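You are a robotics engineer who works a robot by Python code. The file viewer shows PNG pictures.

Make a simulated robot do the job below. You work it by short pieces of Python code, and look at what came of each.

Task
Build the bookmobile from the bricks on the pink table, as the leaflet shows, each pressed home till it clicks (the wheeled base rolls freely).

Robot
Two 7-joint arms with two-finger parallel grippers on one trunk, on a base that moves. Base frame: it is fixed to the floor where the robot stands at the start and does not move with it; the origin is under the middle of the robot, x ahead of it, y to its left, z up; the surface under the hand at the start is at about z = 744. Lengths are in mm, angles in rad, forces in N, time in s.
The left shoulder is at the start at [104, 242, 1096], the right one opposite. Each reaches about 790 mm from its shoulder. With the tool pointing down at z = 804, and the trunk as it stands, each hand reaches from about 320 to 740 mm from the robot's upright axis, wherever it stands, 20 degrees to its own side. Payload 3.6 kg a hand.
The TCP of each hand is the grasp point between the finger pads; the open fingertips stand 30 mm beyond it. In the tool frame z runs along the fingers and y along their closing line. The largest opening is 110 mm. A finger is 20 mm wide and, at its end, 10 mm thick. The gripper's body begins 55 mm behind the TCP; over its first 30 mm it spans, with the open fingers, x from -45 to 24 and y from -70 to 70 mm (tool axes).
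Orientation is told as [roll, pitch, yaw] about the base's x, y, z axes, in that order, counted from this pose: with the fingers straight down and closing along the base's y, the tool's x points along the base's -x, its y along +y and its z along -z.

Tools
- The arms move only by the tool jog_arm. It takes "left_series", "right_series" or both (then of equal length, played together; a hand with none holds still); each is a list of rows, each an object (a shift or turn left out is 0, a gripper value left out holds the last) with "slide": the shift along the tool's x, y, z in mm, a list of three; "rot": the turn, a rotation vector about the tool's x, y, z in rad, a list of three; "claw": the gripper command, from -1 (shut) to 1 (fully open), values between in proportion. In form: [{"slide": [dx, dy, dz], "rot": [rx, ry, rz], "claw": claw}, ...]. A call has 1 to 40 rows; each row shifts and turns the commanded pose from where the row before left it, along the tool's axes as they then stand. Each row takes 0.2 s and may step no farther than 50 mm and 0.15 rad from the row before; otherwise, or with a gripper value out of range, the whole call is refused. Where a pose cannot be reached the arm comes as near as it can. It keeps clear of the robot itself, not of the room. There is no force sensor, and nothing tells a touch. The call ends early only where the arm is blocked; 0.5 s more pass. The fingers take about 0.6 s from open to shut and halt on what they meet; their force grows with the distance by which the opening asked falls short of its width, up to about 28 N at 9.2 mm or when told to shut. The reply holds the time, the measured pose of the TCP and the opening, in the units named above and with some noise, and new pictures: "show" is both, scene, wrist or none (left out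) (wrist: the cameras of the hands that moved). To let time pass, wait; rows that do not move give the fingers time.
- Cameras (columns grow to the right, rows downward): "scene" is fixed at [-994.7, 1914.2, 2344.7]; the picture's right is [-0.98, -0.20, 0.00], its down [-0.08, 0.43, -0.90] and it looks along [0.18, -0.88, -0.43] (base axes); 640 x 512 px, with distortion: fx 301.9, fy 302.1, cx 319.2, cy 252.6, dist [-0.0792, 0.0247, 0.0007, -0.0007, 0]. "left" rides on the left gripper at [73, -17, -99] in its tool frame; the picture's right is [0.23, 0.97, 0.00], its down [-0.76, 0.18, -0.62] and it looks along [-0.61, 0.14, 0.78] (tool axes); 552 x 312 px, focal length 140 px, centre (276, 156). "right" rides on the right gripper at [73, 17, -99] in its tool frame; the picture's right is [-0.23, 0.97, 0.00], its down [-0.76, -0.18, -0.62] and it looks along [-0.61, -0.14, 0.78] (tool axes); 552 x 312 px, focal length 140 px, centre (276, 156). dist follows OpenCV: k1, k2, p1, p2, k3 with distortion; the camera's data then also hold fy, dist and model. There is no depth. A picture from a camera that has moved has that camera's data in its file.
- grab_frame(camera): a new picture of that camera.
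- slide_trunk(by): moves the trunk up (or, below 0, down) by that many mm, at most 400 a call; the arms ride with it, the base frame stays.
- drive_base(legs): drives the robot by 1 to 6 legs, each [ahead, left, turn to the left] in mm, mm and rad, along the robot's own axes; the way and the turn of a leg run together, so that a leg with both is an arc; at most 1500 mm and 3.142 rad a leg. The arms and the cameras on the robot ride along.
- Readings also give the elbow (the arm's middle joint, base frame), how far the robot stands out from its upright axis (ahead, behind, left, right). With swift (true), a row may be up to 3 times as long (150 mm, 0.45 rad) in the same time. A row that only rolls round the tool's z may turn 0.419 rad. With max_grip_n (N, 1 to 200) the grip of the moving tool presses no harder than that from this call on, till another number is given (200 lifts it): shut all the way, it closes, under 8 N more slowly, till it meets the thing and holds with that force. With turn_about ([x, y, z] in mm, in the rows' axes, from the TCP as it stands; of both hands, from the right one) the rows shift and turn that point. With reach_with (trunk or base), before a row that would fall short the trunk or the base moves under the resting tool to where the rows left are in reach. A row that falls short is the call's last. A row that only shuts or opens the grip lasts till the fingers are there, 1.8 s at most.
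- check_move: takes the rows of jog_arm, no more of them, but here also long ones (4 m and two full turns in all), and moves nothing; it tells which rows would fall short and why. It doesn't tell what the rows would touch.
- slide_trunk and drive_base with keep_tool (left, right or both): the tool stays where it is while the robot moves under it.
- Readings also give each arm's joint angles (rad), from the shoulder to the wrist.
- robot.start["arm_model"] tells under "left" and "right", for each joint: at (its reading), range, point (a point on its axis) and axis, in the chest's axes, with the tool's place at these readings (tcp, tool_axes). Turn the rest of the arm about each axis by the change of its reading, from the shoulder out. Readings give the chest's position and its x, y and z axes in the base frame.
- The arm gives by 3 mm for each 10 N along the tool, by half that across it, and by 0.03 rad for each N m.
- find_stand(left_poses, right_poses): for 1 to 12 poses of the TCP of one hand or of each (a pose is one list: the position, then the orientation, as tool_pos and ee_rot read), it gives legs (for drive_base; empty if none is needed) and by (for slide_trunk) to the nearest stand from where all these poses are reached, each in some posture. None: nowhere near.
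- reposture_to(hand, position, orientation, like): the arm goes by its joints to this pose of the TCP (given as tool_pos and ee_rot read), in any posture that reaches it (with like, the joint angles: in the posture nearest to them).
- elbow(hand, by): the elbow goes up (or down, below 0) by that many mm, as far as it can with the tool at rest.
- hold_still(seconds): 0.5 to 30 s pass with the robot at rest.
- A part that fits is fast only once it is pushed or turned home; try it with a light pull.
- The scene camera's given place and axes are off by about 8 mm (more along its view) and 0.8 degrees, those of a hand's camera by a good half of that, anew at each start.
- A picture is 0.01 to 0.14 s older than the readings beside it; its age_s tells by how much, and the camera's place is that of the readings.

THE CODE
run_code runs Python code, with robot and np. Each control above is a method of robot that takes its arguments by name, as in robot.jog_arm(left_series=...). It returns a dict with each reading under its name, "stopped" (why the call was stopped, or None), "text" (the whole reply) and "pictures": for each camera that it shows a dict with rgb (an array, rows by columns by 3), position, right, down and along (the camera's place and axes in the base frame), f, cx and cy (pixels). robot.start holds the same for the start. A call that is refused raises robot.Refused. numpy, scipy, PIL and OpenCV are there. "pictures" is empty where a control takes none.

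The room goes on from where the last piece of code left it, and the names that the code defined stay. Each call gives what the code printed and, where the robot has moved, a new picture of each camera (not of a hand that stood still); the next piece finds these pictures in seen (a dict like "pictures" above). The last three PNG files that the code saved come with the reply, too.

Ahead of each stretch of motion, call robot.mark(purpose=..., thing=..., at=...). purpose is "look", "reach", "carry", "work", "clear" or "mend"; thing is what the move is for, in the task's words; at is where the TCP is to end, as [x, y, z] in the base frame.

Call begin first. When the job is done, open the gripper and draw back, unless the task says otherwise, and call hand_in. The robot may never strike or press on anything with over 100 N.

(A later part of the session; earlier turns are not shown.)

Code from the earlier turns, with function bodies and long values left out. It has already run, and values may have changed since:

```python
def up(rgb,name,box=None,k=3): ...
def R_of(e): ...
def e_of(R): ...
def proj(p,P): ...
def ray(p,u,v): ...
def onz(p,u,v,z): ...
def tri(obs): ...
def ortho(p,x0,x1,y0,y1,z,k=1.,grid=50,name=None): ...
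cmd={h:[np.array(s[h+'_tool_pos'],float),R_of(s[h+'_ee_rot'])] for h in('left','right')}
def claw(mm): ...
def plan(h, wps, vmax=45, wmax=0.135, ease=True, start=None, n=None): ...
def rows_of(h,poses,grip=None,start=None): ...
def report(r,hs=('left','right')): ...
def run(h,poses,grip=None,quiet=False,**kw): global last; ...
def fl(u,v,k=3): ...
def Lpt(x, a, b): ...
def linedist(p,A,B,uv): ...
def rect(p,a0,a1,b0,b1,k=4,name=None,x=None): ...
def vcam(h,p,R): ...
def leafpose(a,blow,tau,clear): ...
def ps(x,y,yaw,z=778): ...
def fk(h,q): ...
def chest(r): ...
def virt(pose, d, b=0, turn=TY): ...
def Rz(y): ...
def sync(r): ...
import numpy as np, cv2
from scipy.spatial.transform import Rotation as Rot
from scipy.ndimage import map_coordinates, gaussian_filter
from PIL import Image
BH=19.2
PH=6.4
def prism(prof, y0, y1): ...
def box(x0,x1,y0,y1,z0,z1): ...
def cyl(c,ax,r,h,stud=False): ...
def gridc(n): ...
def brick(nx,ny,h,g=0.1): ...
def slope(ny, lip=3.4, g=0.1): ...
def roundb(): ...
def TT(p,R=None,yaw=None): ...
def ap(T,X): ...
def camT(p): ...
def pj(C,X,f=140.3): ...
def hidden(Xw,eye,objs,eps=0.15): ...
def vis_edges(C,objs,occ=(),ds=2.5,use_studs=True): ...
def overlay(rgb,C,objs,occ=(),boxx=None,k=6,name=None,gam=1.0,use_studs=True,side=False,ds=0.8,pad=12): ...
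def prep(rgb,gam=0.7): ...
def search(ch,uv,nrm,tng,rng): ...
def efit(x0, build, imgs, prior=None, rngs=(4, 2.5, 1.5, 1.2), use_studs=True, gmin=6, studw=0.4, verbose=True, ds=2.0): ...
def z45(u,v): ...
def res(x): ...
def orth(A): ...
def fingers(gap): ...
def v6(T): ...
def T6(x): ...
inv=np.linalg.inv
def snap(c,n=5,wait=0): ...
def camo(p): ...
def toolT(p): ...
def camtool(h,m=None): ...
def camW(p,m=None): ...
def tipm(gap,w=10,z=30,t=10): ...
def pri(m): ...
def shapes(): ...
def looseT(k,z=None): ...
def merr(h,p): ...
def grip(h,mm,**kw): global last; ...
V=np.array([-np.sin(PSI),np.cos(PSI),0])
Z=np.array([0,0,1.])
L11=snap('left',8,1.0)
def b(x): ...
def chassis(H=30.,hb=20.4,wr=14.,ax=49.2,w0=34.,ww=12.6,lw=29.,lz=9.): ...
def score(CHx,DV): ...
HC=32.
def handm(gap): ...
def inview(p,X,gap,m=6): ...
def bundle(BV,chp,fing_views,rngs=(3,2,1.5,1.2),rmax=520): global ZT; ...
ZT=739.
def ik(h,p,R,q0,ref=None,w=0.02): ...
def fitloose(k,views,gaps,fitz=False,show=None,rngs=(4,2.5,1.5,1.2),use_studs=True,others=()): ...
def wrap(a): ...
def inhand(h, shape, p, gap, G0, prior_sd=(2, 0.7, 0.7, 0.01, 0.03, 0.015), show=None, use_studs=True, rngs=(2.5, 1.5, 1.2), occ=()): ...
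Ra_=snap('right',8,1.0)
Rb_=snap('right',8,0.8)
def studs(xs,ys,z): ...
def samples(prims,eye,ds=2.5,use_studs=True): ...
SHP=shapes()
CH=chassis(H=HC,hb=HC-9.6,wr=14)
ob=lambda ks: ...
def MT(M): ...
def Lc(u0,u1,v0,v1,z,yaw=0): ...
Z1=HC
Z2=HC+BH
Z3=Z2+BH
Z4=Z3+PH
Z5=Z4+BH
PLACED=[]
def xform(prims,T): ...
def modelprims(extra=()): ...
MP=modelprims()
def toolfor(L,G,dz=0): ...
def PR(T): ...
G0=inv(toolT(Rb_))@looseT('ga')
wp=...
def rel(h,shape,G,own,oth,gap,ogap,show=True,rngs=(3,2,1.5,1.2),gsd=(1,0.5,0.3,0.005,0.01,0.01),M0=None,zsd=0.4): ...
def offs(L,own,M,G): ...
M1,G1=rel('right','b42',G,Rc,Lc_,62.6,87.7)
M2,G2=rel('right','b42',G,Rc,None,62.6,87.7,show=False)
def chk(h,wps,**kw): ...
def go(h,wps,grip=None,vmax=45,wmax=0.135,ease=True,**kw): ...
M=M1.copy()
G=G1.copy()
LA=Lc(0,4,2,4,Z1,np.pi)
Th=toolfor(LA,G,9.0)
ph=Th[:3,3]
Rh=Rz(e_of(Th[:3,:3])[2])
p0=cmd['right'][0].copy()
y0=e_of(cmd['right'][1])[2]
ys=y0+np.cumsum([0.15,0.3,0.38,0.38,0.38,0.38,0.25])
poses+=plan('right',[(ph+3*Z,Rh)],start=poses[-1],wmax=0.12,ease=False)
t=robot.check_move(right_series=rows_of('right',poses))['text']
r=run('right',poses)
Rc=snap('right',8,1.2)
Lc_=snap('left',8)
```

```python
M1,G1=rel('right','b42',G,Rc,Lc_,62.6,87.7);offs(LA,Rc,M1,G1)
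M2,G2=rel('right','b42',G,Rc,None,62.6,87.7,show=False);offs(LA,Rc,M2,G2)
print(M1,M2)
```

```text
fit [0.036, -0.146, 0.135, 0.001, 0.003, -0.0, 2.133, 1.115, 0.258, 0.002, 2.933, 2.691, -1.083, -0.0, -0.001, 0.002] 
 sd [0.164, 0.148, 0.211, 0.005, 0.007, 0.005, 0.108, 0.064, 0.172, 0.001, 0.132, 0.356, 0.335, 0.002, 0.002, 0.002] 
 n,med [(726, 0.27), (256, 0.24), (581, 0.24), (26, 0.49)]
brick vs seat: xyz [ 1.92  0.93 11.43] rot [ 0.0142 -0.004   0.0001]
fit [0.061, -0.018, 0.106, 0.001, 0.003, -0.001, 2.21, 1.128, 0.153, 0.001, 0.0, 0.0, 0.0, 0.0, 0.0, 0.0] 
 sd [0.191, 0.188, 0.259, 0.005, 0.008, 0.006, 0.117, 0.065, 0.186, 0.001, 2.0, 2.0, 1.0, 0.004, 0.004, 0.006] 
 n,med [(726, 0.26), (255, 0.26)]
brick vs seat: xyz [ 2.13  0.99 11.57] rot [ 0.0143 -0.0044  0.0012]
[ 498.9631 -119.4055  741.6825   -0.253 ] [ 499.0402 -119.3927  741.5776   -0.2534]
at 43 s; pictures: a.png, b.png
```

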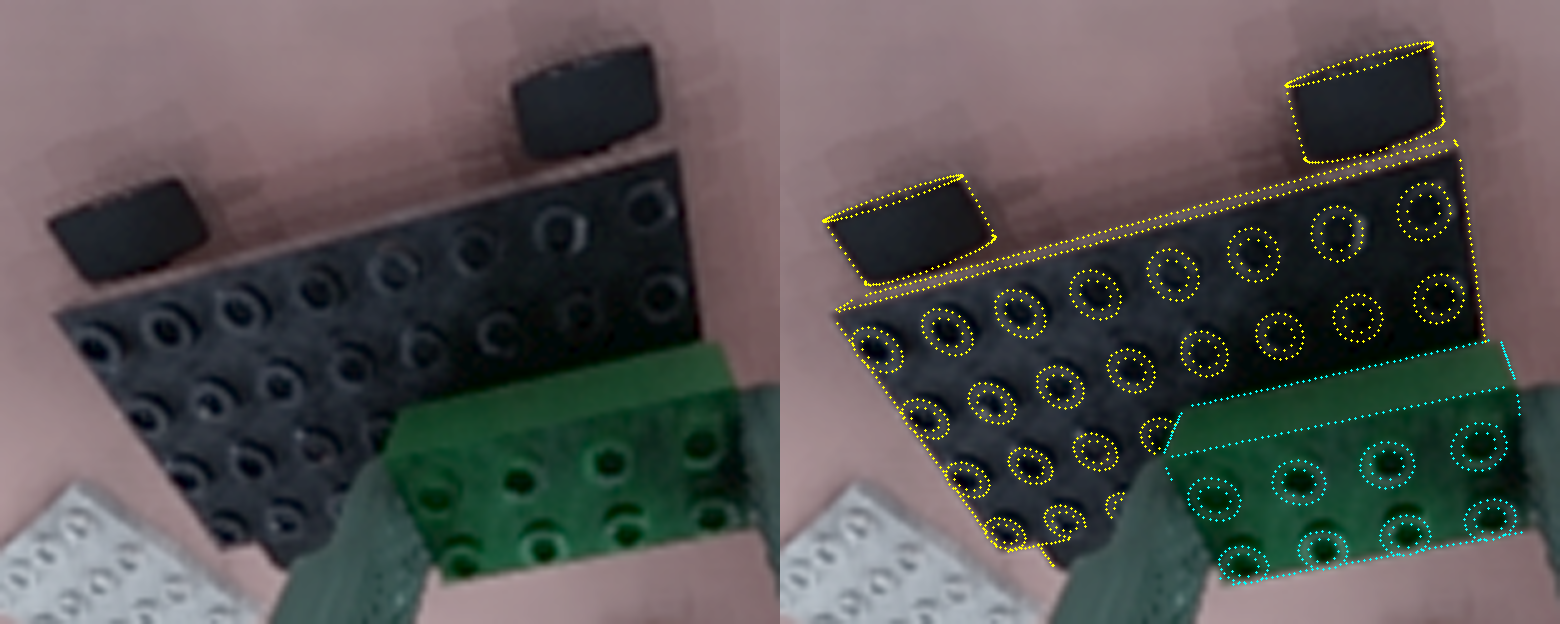

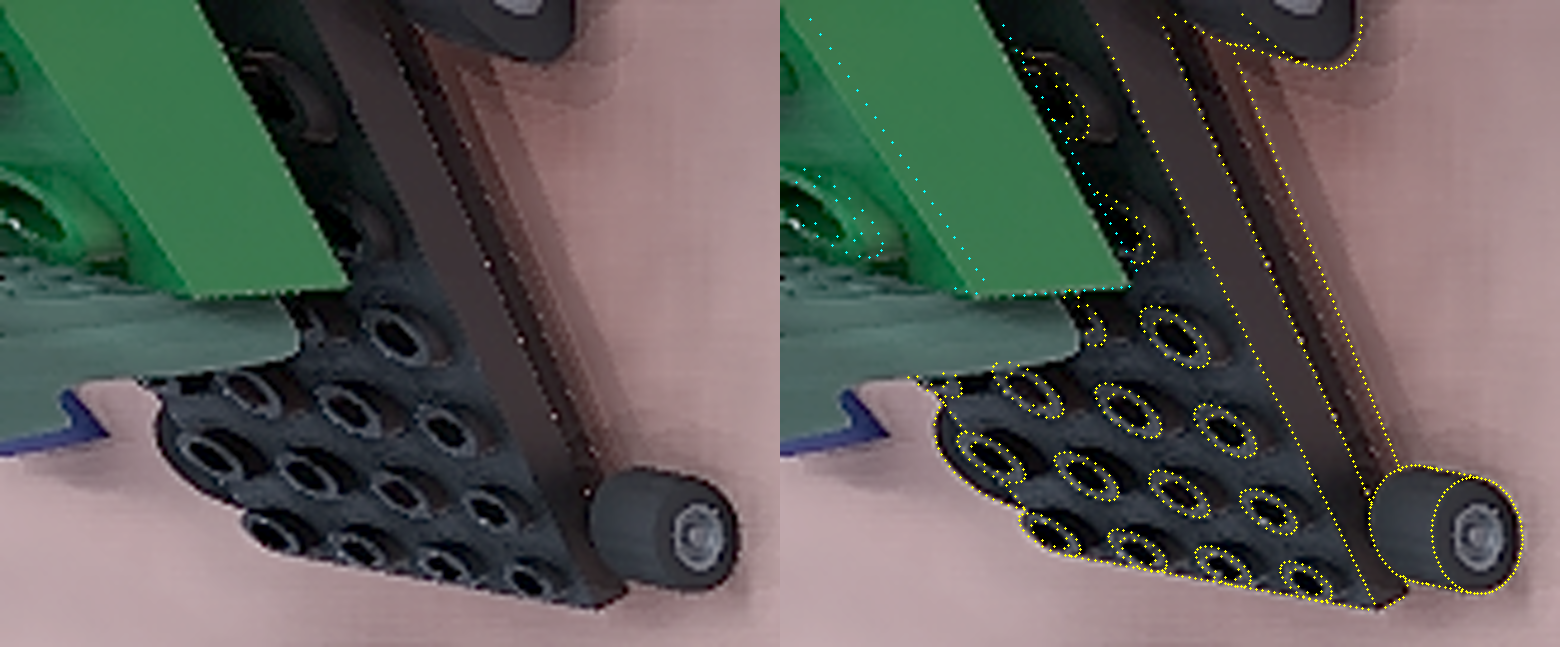

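```python
M=M1.copy();G=G1.copy()
def seat_delta(L,own,M,G):
    # world shift and yaw that bring the held brick's bottom centre onto its seat
    B=toolT(own)@G;S=MT(M)@L
    dy=wrap(np.arctan2(S[1,0],S[0,0])-np.arctan2(B[1,0],B[0,0]))
    Tt=toolT(own);lever=B[:3,3]-Tt[:3,3];Q=Rot.from_euler('z',dy).as_matrix()
    return S[:3,3]-(Tt[:3,3]+Q@lever),dy
d,dy=seat_delta(LA,Rc,M,G);print(d,dy)
pseat=cmd['right'][0]+d;Rseat=Rot.from_euler('z',dy).as_matrix()@cmd['right'][1]
robot.mark(purpose='carry',thing='green 2x4 brick',at=pseat.tolist())
r=run('right',[(pseat+8*Z,Rseat),(pseat+6*Z,Rseat)])
Rc2=snap('right',8,1.0);Lc2=snap('left',8);merr('right',Rc2)
M1,G1=rel('right','b42',G,Rc2,Lc2,62.6,87.7,gsd=(.5,.3,.2,.002,.002,.005));offs(LA,Rc2,M1,G1);
```

```text
[  2.0877   0.4165 -11.4323] -3.811965426248065e-05
right [470.4, -95.4, 818.9] [0.001, 0.002, 1.3] gap 62.6 err [-1.1  0.9  0.5] [-0.002  0.001 -0.   ]
 cam-derived tool [470.12 -95.97 818.12] [0.0031 0.0004 1.2998] vs cmd [-1.37  0.32 -0.25] [ 0.0004  0.0031 -0.0006]
fit [-0.073, 0.151, 0.12, 0.0, -0.0, -0.0, -1.537, -0.538, 0.07, -0.001, 0.13, -2.414, -0.515, -0.002, 0.003, -0.001] 
 sd [0.12, 0.147, 0.137, 0.002, 0.002, 0.004, 0.101, 0.06, 0.153, 0.001, 0.164, 0.412, 0.383, 0.003, 0.003, 0.003] 
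 n,med [(709, 0.27), (241, 0.25), (358, 0.44), (57, 0.33)]
brick vs seat: xyz [0.1  0.21 5.74] rot [ 0.0142 -0.004  -0.0013]
at 43 s; pictures: scene, right, a.png, b.png
```

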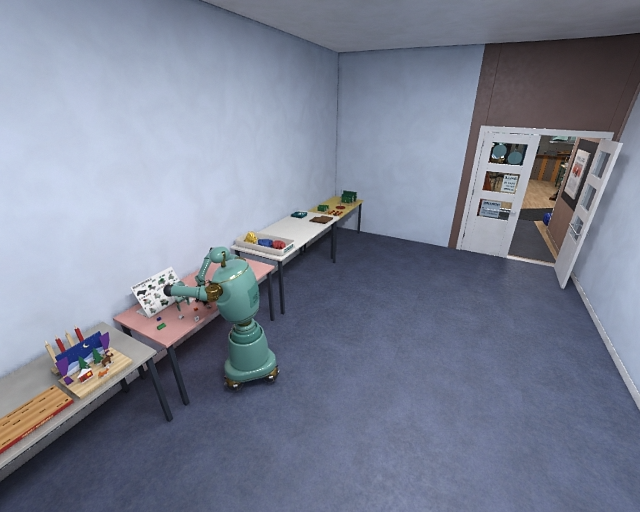

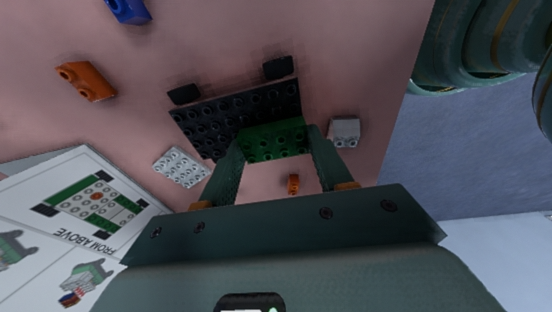

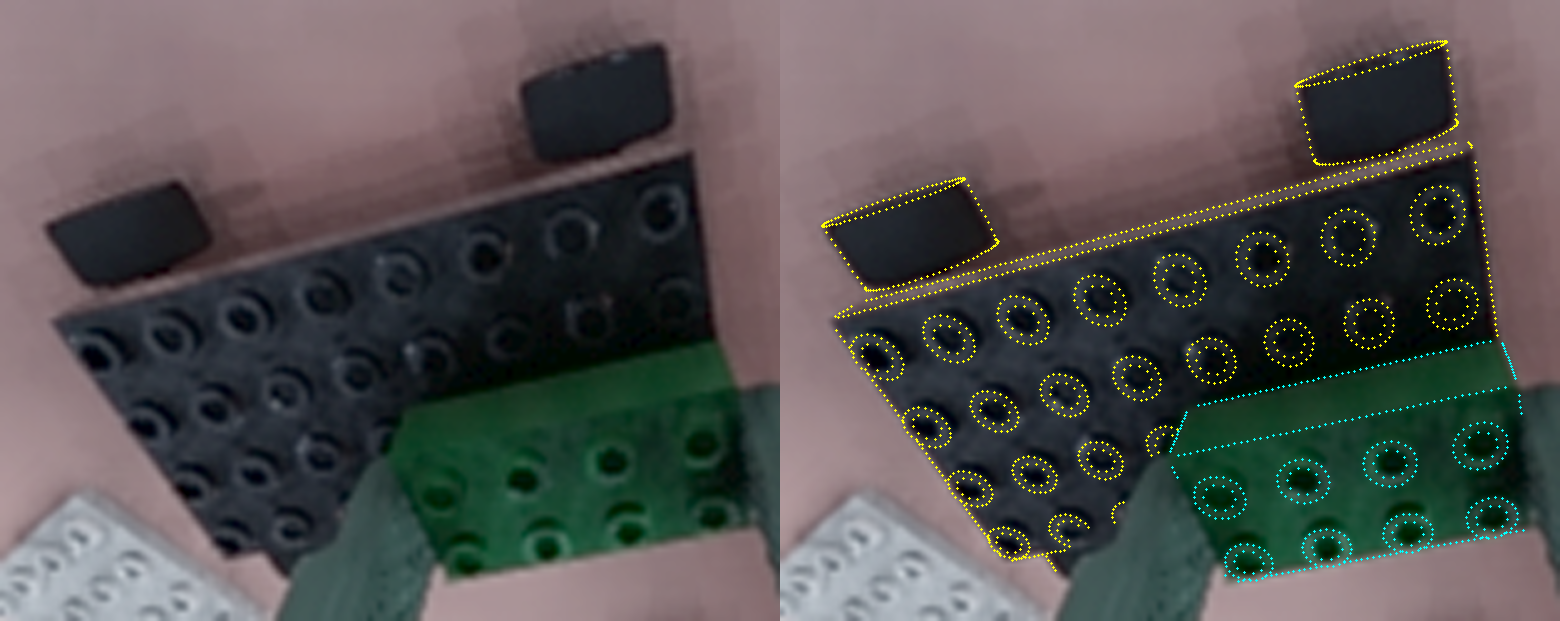

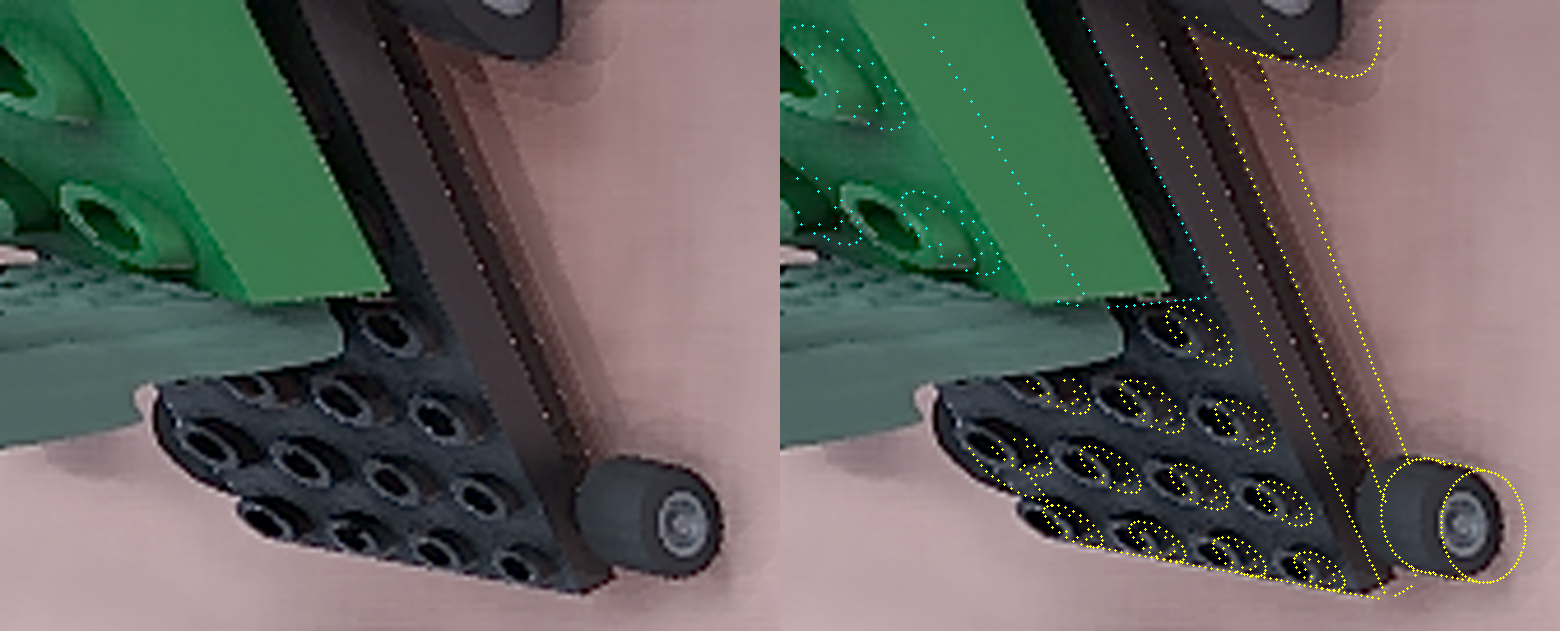

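```python
def coarse(p,C,prims,T,occ,span=5,step=0.75,yaws=(0,),use_studs=True):
    X,D,I,S=vis_edges(C,[(prims,T)],occ,2.0,use_studs)[0]
    if len(X)<10: return np.zeros(3)
    ch=[gaussian_filter(c,0.7) for c in prep(p['rgb'])];gr=[np.gradient(c) for c in ch]
    uv=pj(C,ap(T,X));tg=pj(C,ap(T,X+0.1*D))-uv;tg/=np.linalg.norm(tg,axis=1)[:,None];nr=np.c_[-tg[:,1],tg[:,0]]
    best=(-1,None);w=np.where(S>0,0.5,1)
    for yw in yaws:
        Xw=ap(T@TT([0,0,0],yaw=yw),X)
        for dx in np.arange(-span,span+.01,step):
            for dy in np.arange(-span,span+.01,step):
                q=(pj(C,Xw+[dx,dy,0])-0.5).astype(np.float32);a,b=q[:,0:1].copy(),q[:,1:2].copy();g=0
                for gy,gx in gr: g=g+(cv2.remap(gx,a,b,cv2.INTER_LINEAR)[:,0]*nr[:,0]+cv2.remap(gy,a,b,cv2.INTER_LINEAR)[:,0]*nr[:,1])**2
                sc=(w*np.minimum(np.sqrt(g/3),14)).sum()
                if sc>best[0]: best=(sc,np.array([dx,dy,yw]))
    return best[1]
def rel(h,shape,G,own,oth,gap,ogap,show=True,rngs=(2,1.5,1.2),gsd=(1,0.5,0.3,0.004,0.004,0.01),M0=None,zsd=0.4,span=4.5):
    M0=(M if M0 is None else M0).copy();M0[2]=ZM
    c=ap(G,[0,0,8.]);To=toolT(own);HM=handm(gap)
    for q in HM: q['grow']=0.8
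    Gx=lambda x: TT(c+x[:3])@T6(np.r_[0,0,0,x[3:6]])@TT(-c)@G
    Co=camW(own);views=[own]+([oth] if oth is not None else [])
    oc=[(HM,To),(SHP[shape],To@G)];x0=np.zeros(16)
    x0[6:8]=coarse(own,Co,MP,MT(M0),oc,span)[:2]
    if oth is not None:
        Ct=camW(oth);OM=[(handm(ogap),toolT(oth))]
        x0[10:12]=-coarse(oth,Ct,MP,MT(M0+np.r_[x0[6:8],0,0]),oc+OM,6)[:2]
    cm=M0[:3]+[0,0,50]
    def b(x):
        objs=[(MP,MT(M0+x[6:10])),(SHP[shape],To@Gx(x))];out=[(Co,objs,[(HM,To)])]
        if oth is not None: out.append((TT(cm)@T6(x[10:16])@TT(-cm)@Ct,objs,[(HM,To)]+OM))
        return out
    sd=np.r_[gsd,5,5,zsd,0.05,3,3,1.,0.004,0.004,0.006]
    x=efit(x0,b,[p['rgb'] for p in views],prior=lambda x:x/sd,rngs=rngs,studw=0.6,verbose=False)
    print('dG',x[:6].round(3),'dM',x[6:10].round(3),'other',x[10:].round(3) if oth is not None else '')
    if show:
        for (C,objs,oc),p,nm in zip(b(x),views,('a.png','b.png')): overlay(p['rgb'],C,objs,oc,k=None,name=nm,gam=0.6,side=True,pad=8,ds=1.2)
    return M0+x[6:10],Gx(x)
ZM=741.8
M1,G1=rel('right','b42',G,Rc2,Lc2,62.6,87.7,gsd=(.5,.3,.2,.002,.002,.005));offs(LA,Rc2,M1,G1);
print(Lc_['position'],Lc2['position'],L11['position'])
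print(cv2.phaseCorrelate(Lc_['rgb'][:110,180:460,1].astype(np.float32),Lc2['rgb'][:110,180:460,1].astype(np.float32)),cv2.phaseCorrelate(L11['rgb'][:110,180:460,1].astype(np.float32),Lc2['rgb'][:110,180:460,1].astype(np.float32)))
```

```text
dG [ 0.03  -0.011 -0.009  0.    -0.     0.001] dM [-1.577 -0.521 -0.052 -0.001] other [ 1.325  2.305 -1.142 -0.001 -0.002 -0.001]
brick vs seat: xyz [-0.11  0.31  5.87] rot [ 0.0142 -0.004  -0.0025]
[496.1  64.7 917.2] [496.1  64.6 917.3] [495.1  65.4 916.5]
((0.05783816224473526, 0.050072708701151214), 0.9933123577524114) ((0.2341727720088045, 0.20150405526049298), 0.9649817678663466)
at 43 s; pictures: a.png, b.png
```

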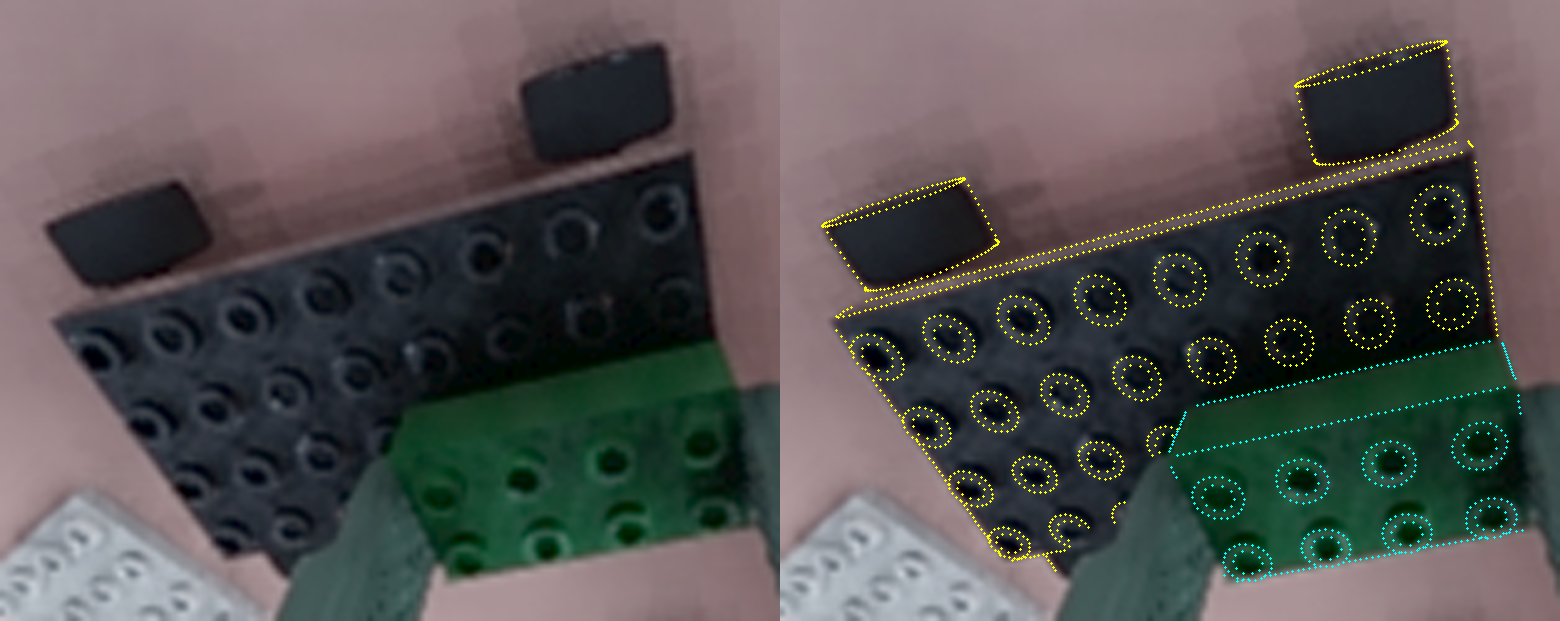

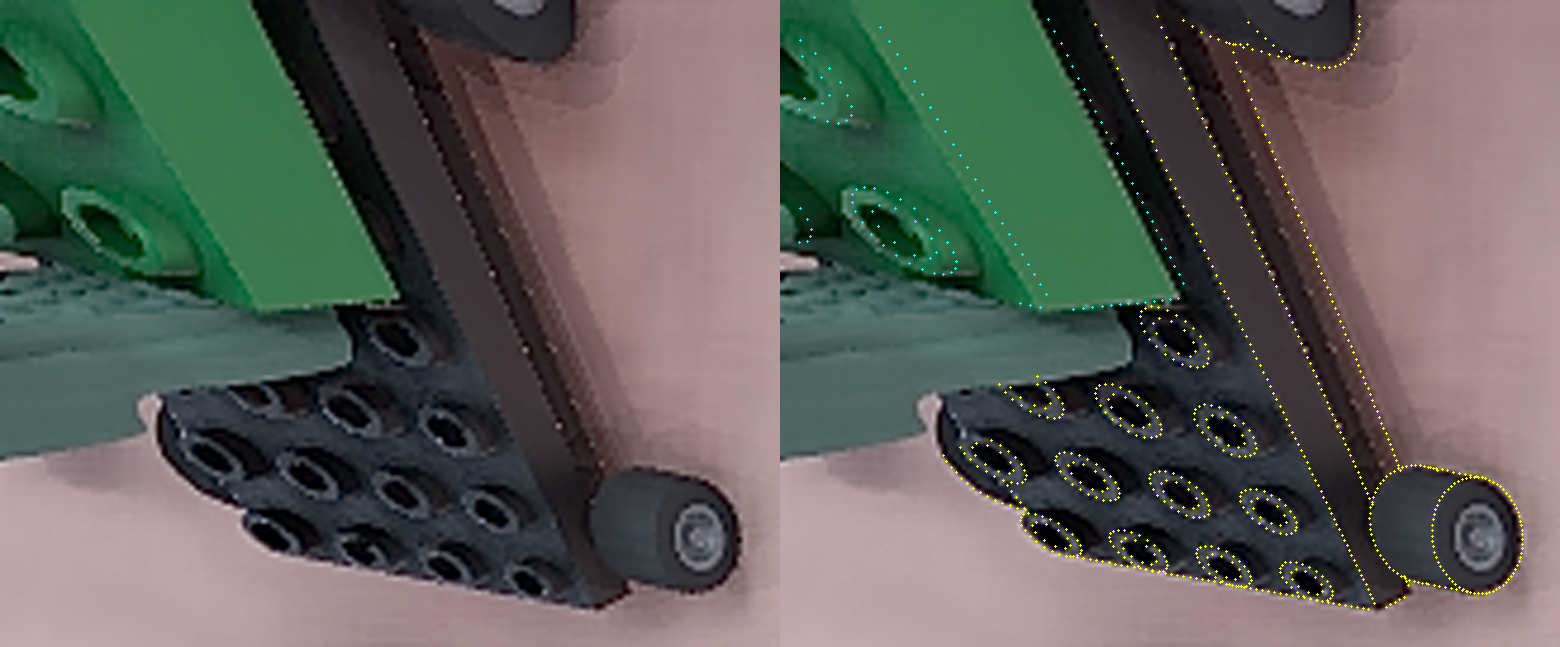

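```python
M=M1.copy();G=G1.copy()
pseat=pseat+0.5*V
robot.mark(purpose='work',thing='green 2x4 brick',at=pseat.tolist())
r=run('right',[(pseat+4*Z,Rseat),(pseat+1.5*Z,Rseat),(pseat-1*Z,Rseat)])
Rc3=snap('right',8,1.0);Lc3=snap('left',8);merr('right',Rc3)
M1,G1=rel('right','b42',G,Rc3,Lc3,62.6,87.7,gsd=(.5,.3,1,.01,.01,.005),rngs=(3,2,1.5,1.2));offs(LA,Rc3,M1,G1);
```

```text
right [470.8, -94.6, 813.3] [0.001, 0.002, 1.3] gap 62.6 err [-0.8  1.2  1.9] [-0.002  0.001 -0.   ]
 cam-derived tool [471.25 -96.28 814.46] [ 0.0024 -0.      1.2988] vs cmd [-0.36 -0.47  3.1 ] [ 0.0007  0.0023 -0.0015]
dG [ 0.515 -0.034 -0.75   0.006 -0.006  0.002] dM [ 1.183 -1.075 -0.304 -0.007] other [ 2.363  1.405 -1.498 -0.002 -0.003 -0.002]
brick vs seat: xyz [0.14 0.26 3.22] rot [0.0079 0.0029 0.002 ]
at 44 s; pictures: scene, right, a.png, b.png
```

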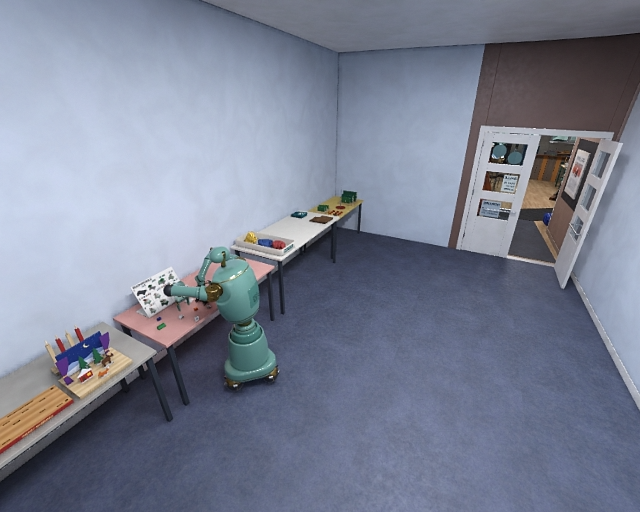

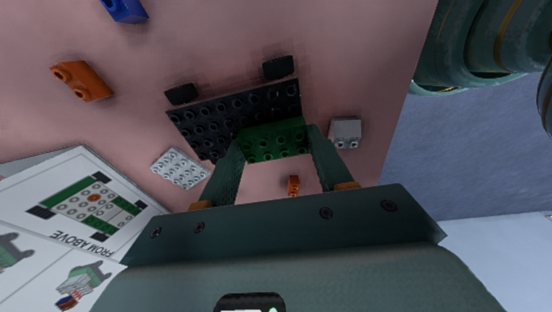

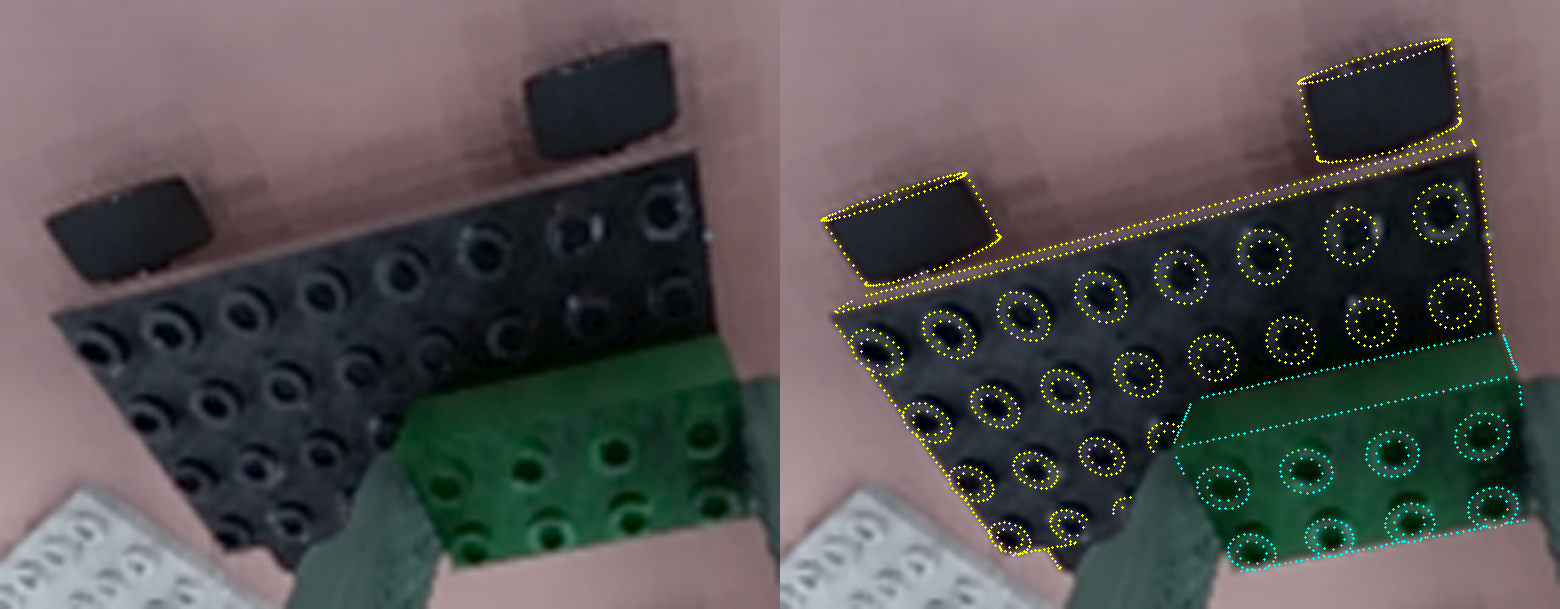

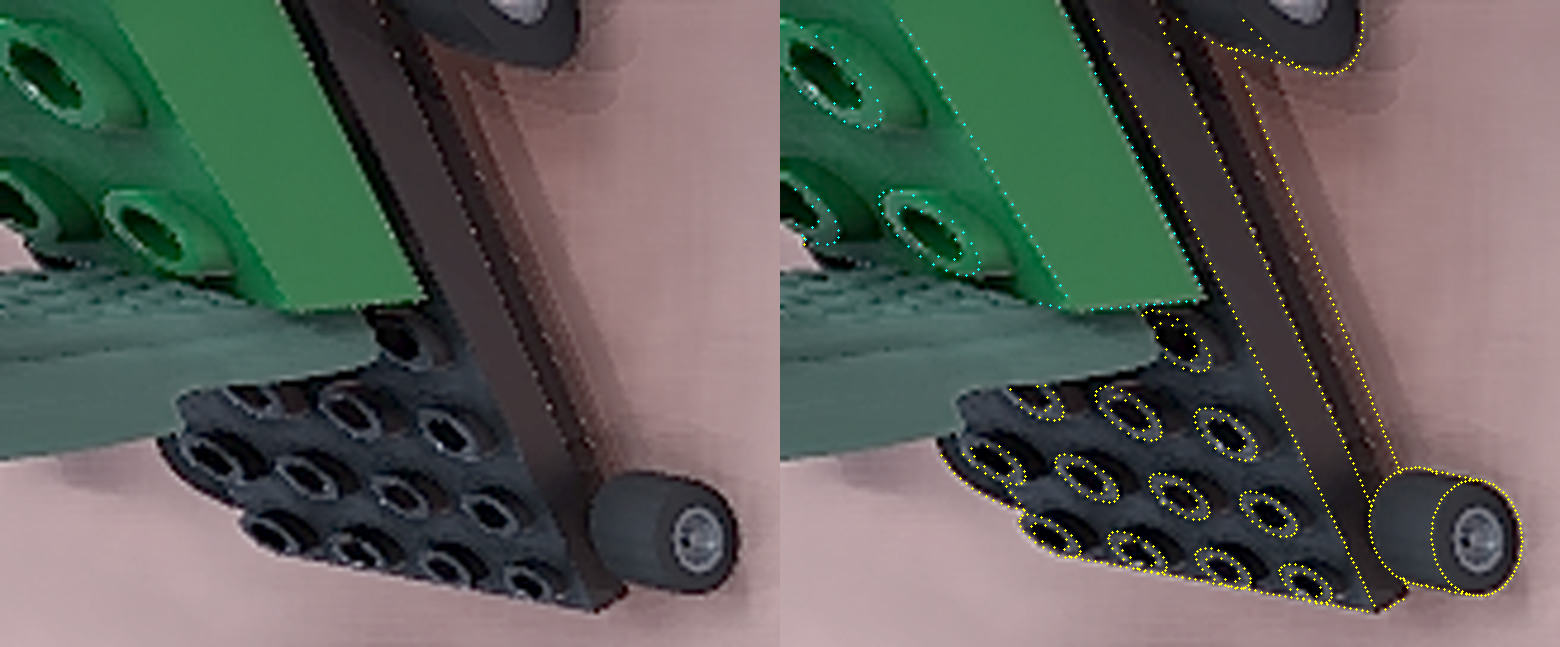

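```python
r=run('right',[(pseat-3.5*Z,Rseat),(pseat-6*Z,Rseat)])
Rc4=snap('right',8,1.0);Lc4=snap('left',8);merr('right',Rc4)
M=M1.copy()
M1,G1=rel('right','b42',G,Rc4,Lc4,62.6,87.7,gsd=(.7,.3,2,.01,.01,.005),rngs=(5,3,2,1.5,1.2));offs(LA,Rc4,M1,G1);
```

```text
right [470.4, -95.0, 813.1] [-0.001, 0.003, 1.3] gap 62.6 err [-1.2  0.8  6.7] [-0.003 -0.    -0.   ]
 cam-derived tool [470.79 -95.79 812.31] [-0.0005  0.0014  1.2989] vs cmd [-0.82  0.02  5.94] [-0.0015 -0.0001 -0.0015]
dG [ 0.589  0.027 -0.832  0.006 -0.005  0.002] dM [-0.397  0.425 -0.205 -0.   ] other [ 0.942  1.484 -1.573 -0.001 -0.002 -0.002]
brick vs seat: xyz [0.18 0.36 1.05] rot [0.0098 0.0056 0.0024]
at 45 s; pictures: scene, a.png, b.png
```

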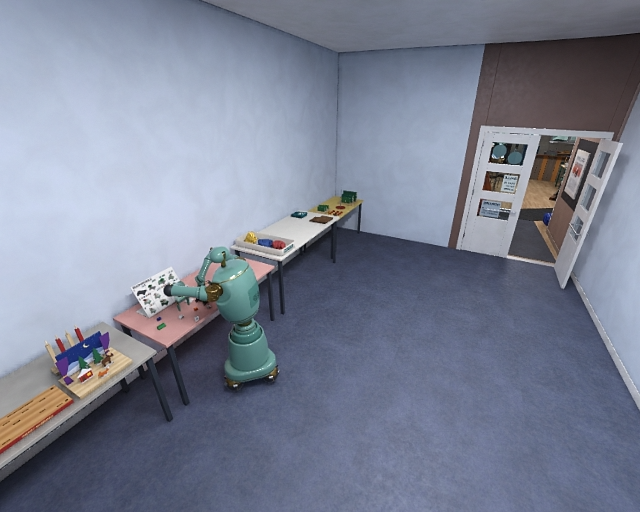

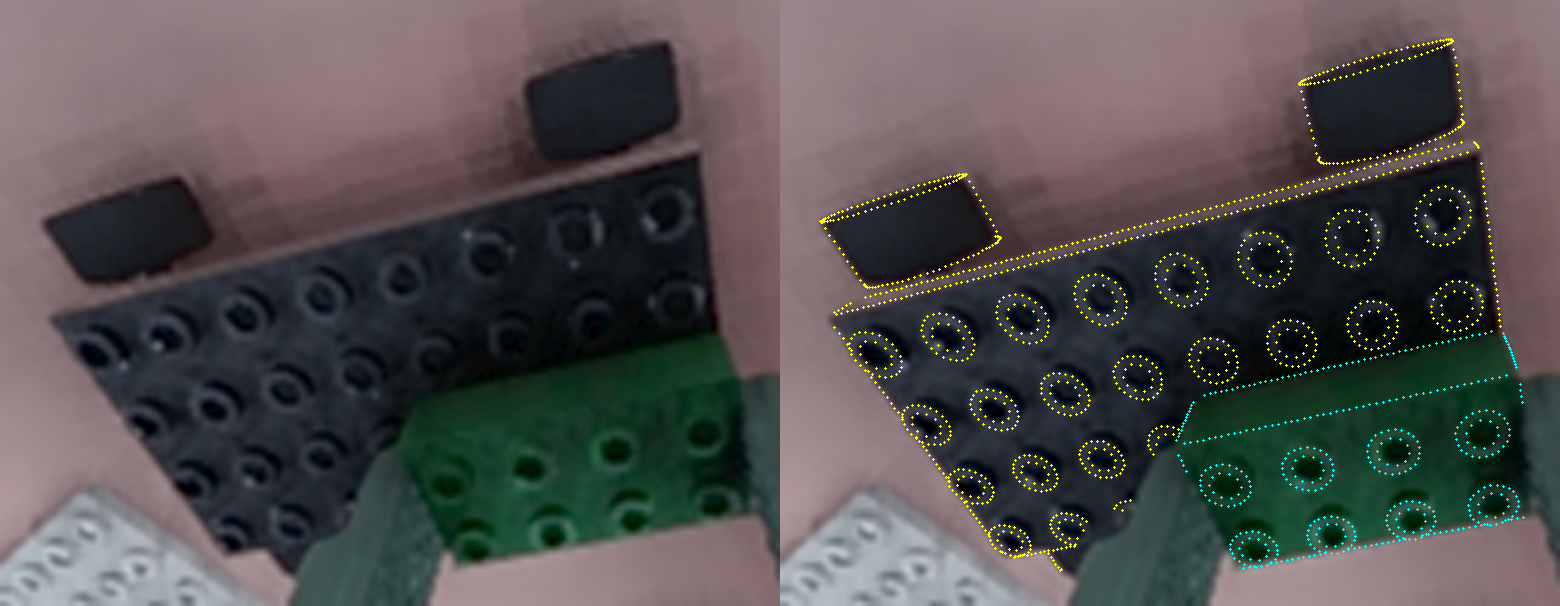

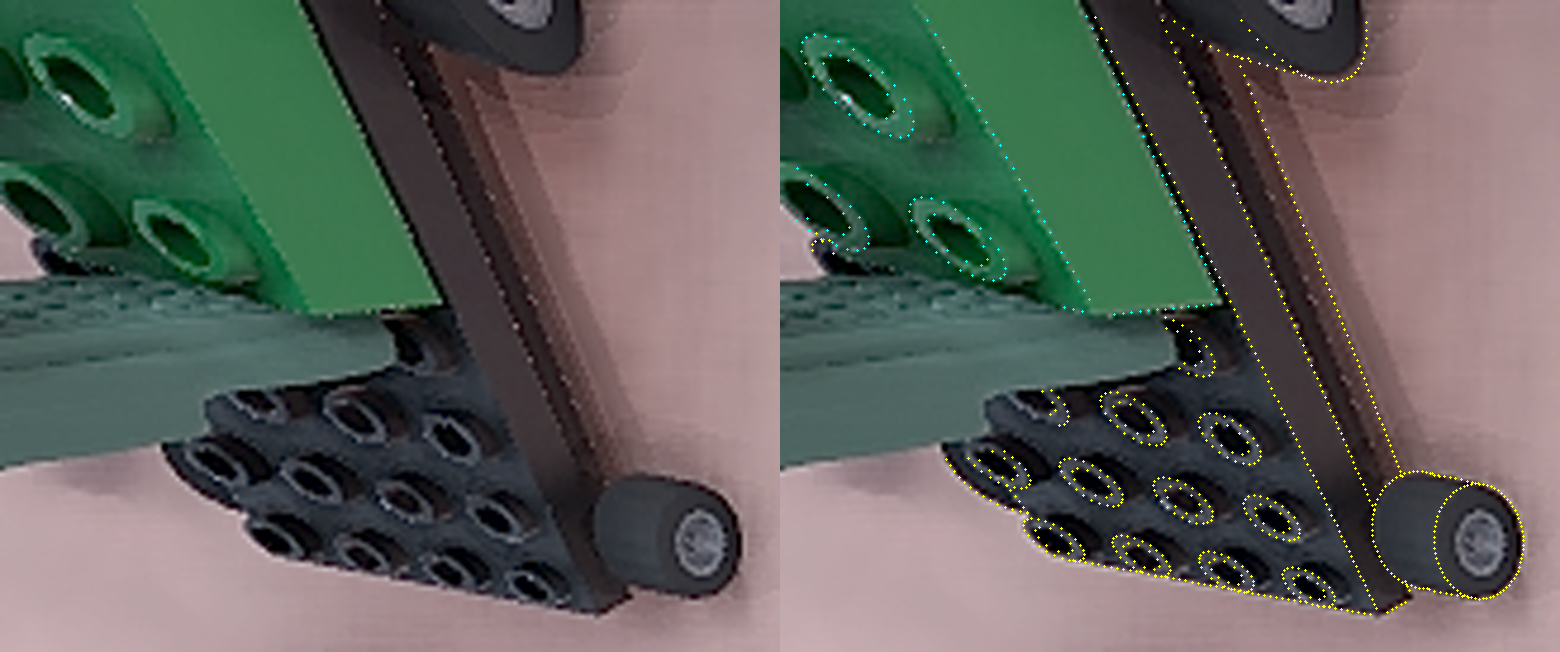

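```python
r=run('right',[(pseat-8.5*Z,Rseat),(pseat-10.5*Z,Rseat)])
Rc5=snap('right',8,1.0);Lc5=snap('left',8);merr('right',Rc5)
M=M1.copy()
M1,G1=rel('right','b42',G,Rc5,Lc5,62.6,87.7,gsd=(.7,.3,2,.01,.01,.005),rngs=(5,3,2,1.5,1.2),show=False);offs(LA,Rc5,M1,G1);
im=np.hstack([cv2.resize(p['rgb'][0:90,0:110],None,fx=5,fy=5,interpolation=cv2.INTER_CUBIC) for p in(Lc3,Lc4,Lc5)]);Image.fromarray((255*(im/255)**0.6).astype(np.uint8)).save('a.png')
```

```text
right [467.7, -95.0, 811.7] [0.001, 0.002, 1.3] gap 62.6 err [-3.9  0.8  9.8] [-0.002  0.001 -0.   ]
 cam-derived tool [469.61 -95.57 811.41] [0.0025 0.0006 1.3007] vs cmd [-2.01  0.24  9.55] [0.0001 0.0026 0.0003]
dG [ 0.593  0.017 -0.83   0.006 -0.004  0.001] dM [-1.234  0.301 -0.16   0.001] other [ 0.413  1.656 -1.506 -0.001 -0.002 -0.001]
brick vs seat: xyz [0.19 0.36 0.11] rot [0.0102 0.0023 0.003 ]
at 46 s; pictures: scene, a.png
```

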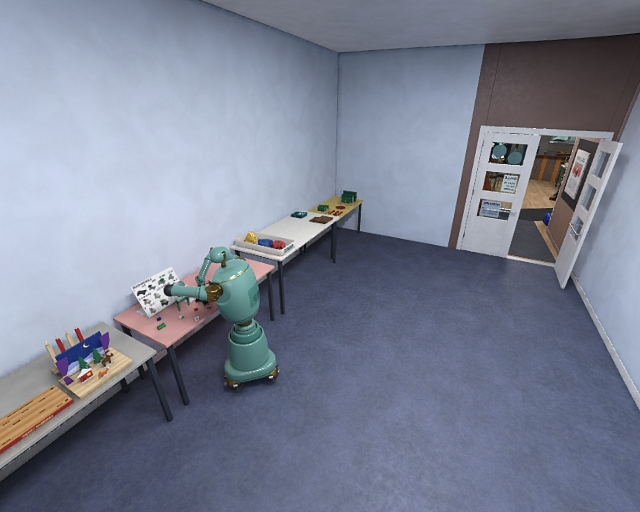

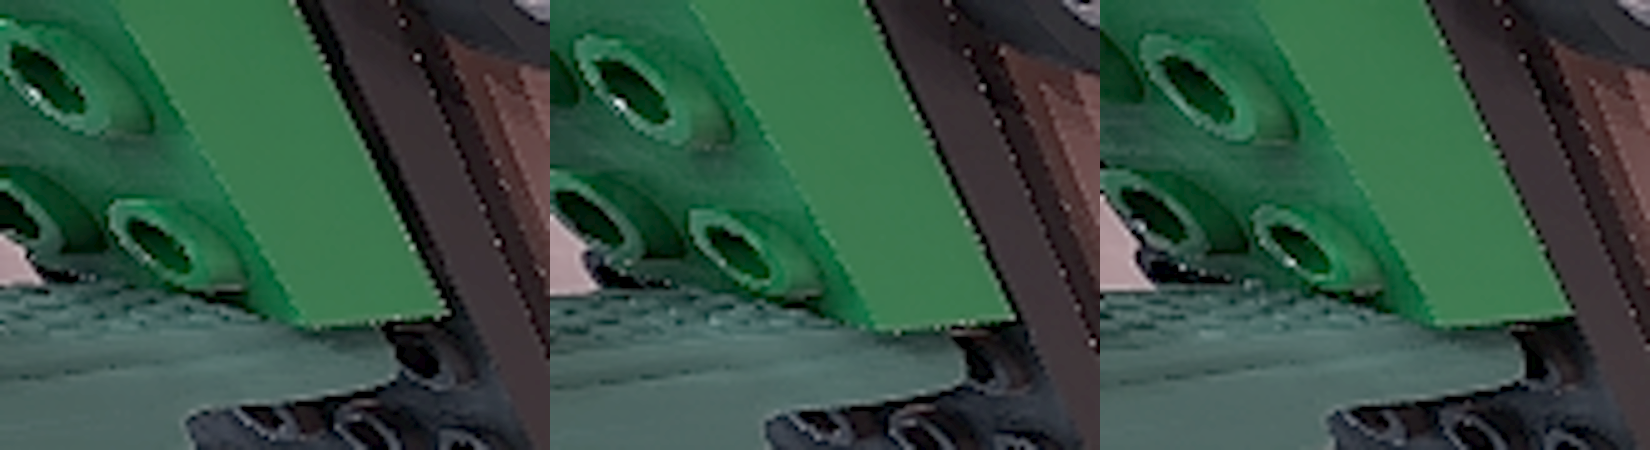

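```python
r=run('right',[(pseat-5*Z,Rseat),(pseat+1*Z,Rseat),(pseat+3.5*Z,Rseat)])
Rc6=snap('right',8,1.0);Lc6=snap('left',8);merr('right',Rc6)
M=M1.copy();ZM0=ZM;ZM=ZM0+3.5
M2,G2=rel('right','b42',G1,Rc6,Lc6,62.6,87.7,gsd=(.7,.3,1,.01,.01,.005),rngs=(4,3,2,1.5,1.2),zsd=3);offs(LA,Rc6,M2,G2);print(M2);ZM=ZM0
```

```text
right [470.8, -94.6, 815.4] [0.003, 0.0, 1.3] gap 62.6 err [-0.8  1.2 -0.5] [ 0.001  0.003 -0.   ]
 cam-derived tool [471.11 -94.75 816.04] [0.0024 0.0003 1.2978] vs cmd [-0.5   1.06  0.17] [ 0.0003  0.0024 -0.0026]
dG [ 0.055 -0.075  0.037  0.002 -0.003  0.001] dM [ 1.487  0.761  0.909 -0.003] other [ 1.175  2.171 -0.372 -0.002 -0.003 -0.001]
brick vs seat: xyz [0.14 0.43 0.12] rot [0.0068 0.0046 0.0024]
[ 498.4256 -119.5144  746.2085   -0.2628]
at 47 s; pictures: scene, right, a.png, b.png
```

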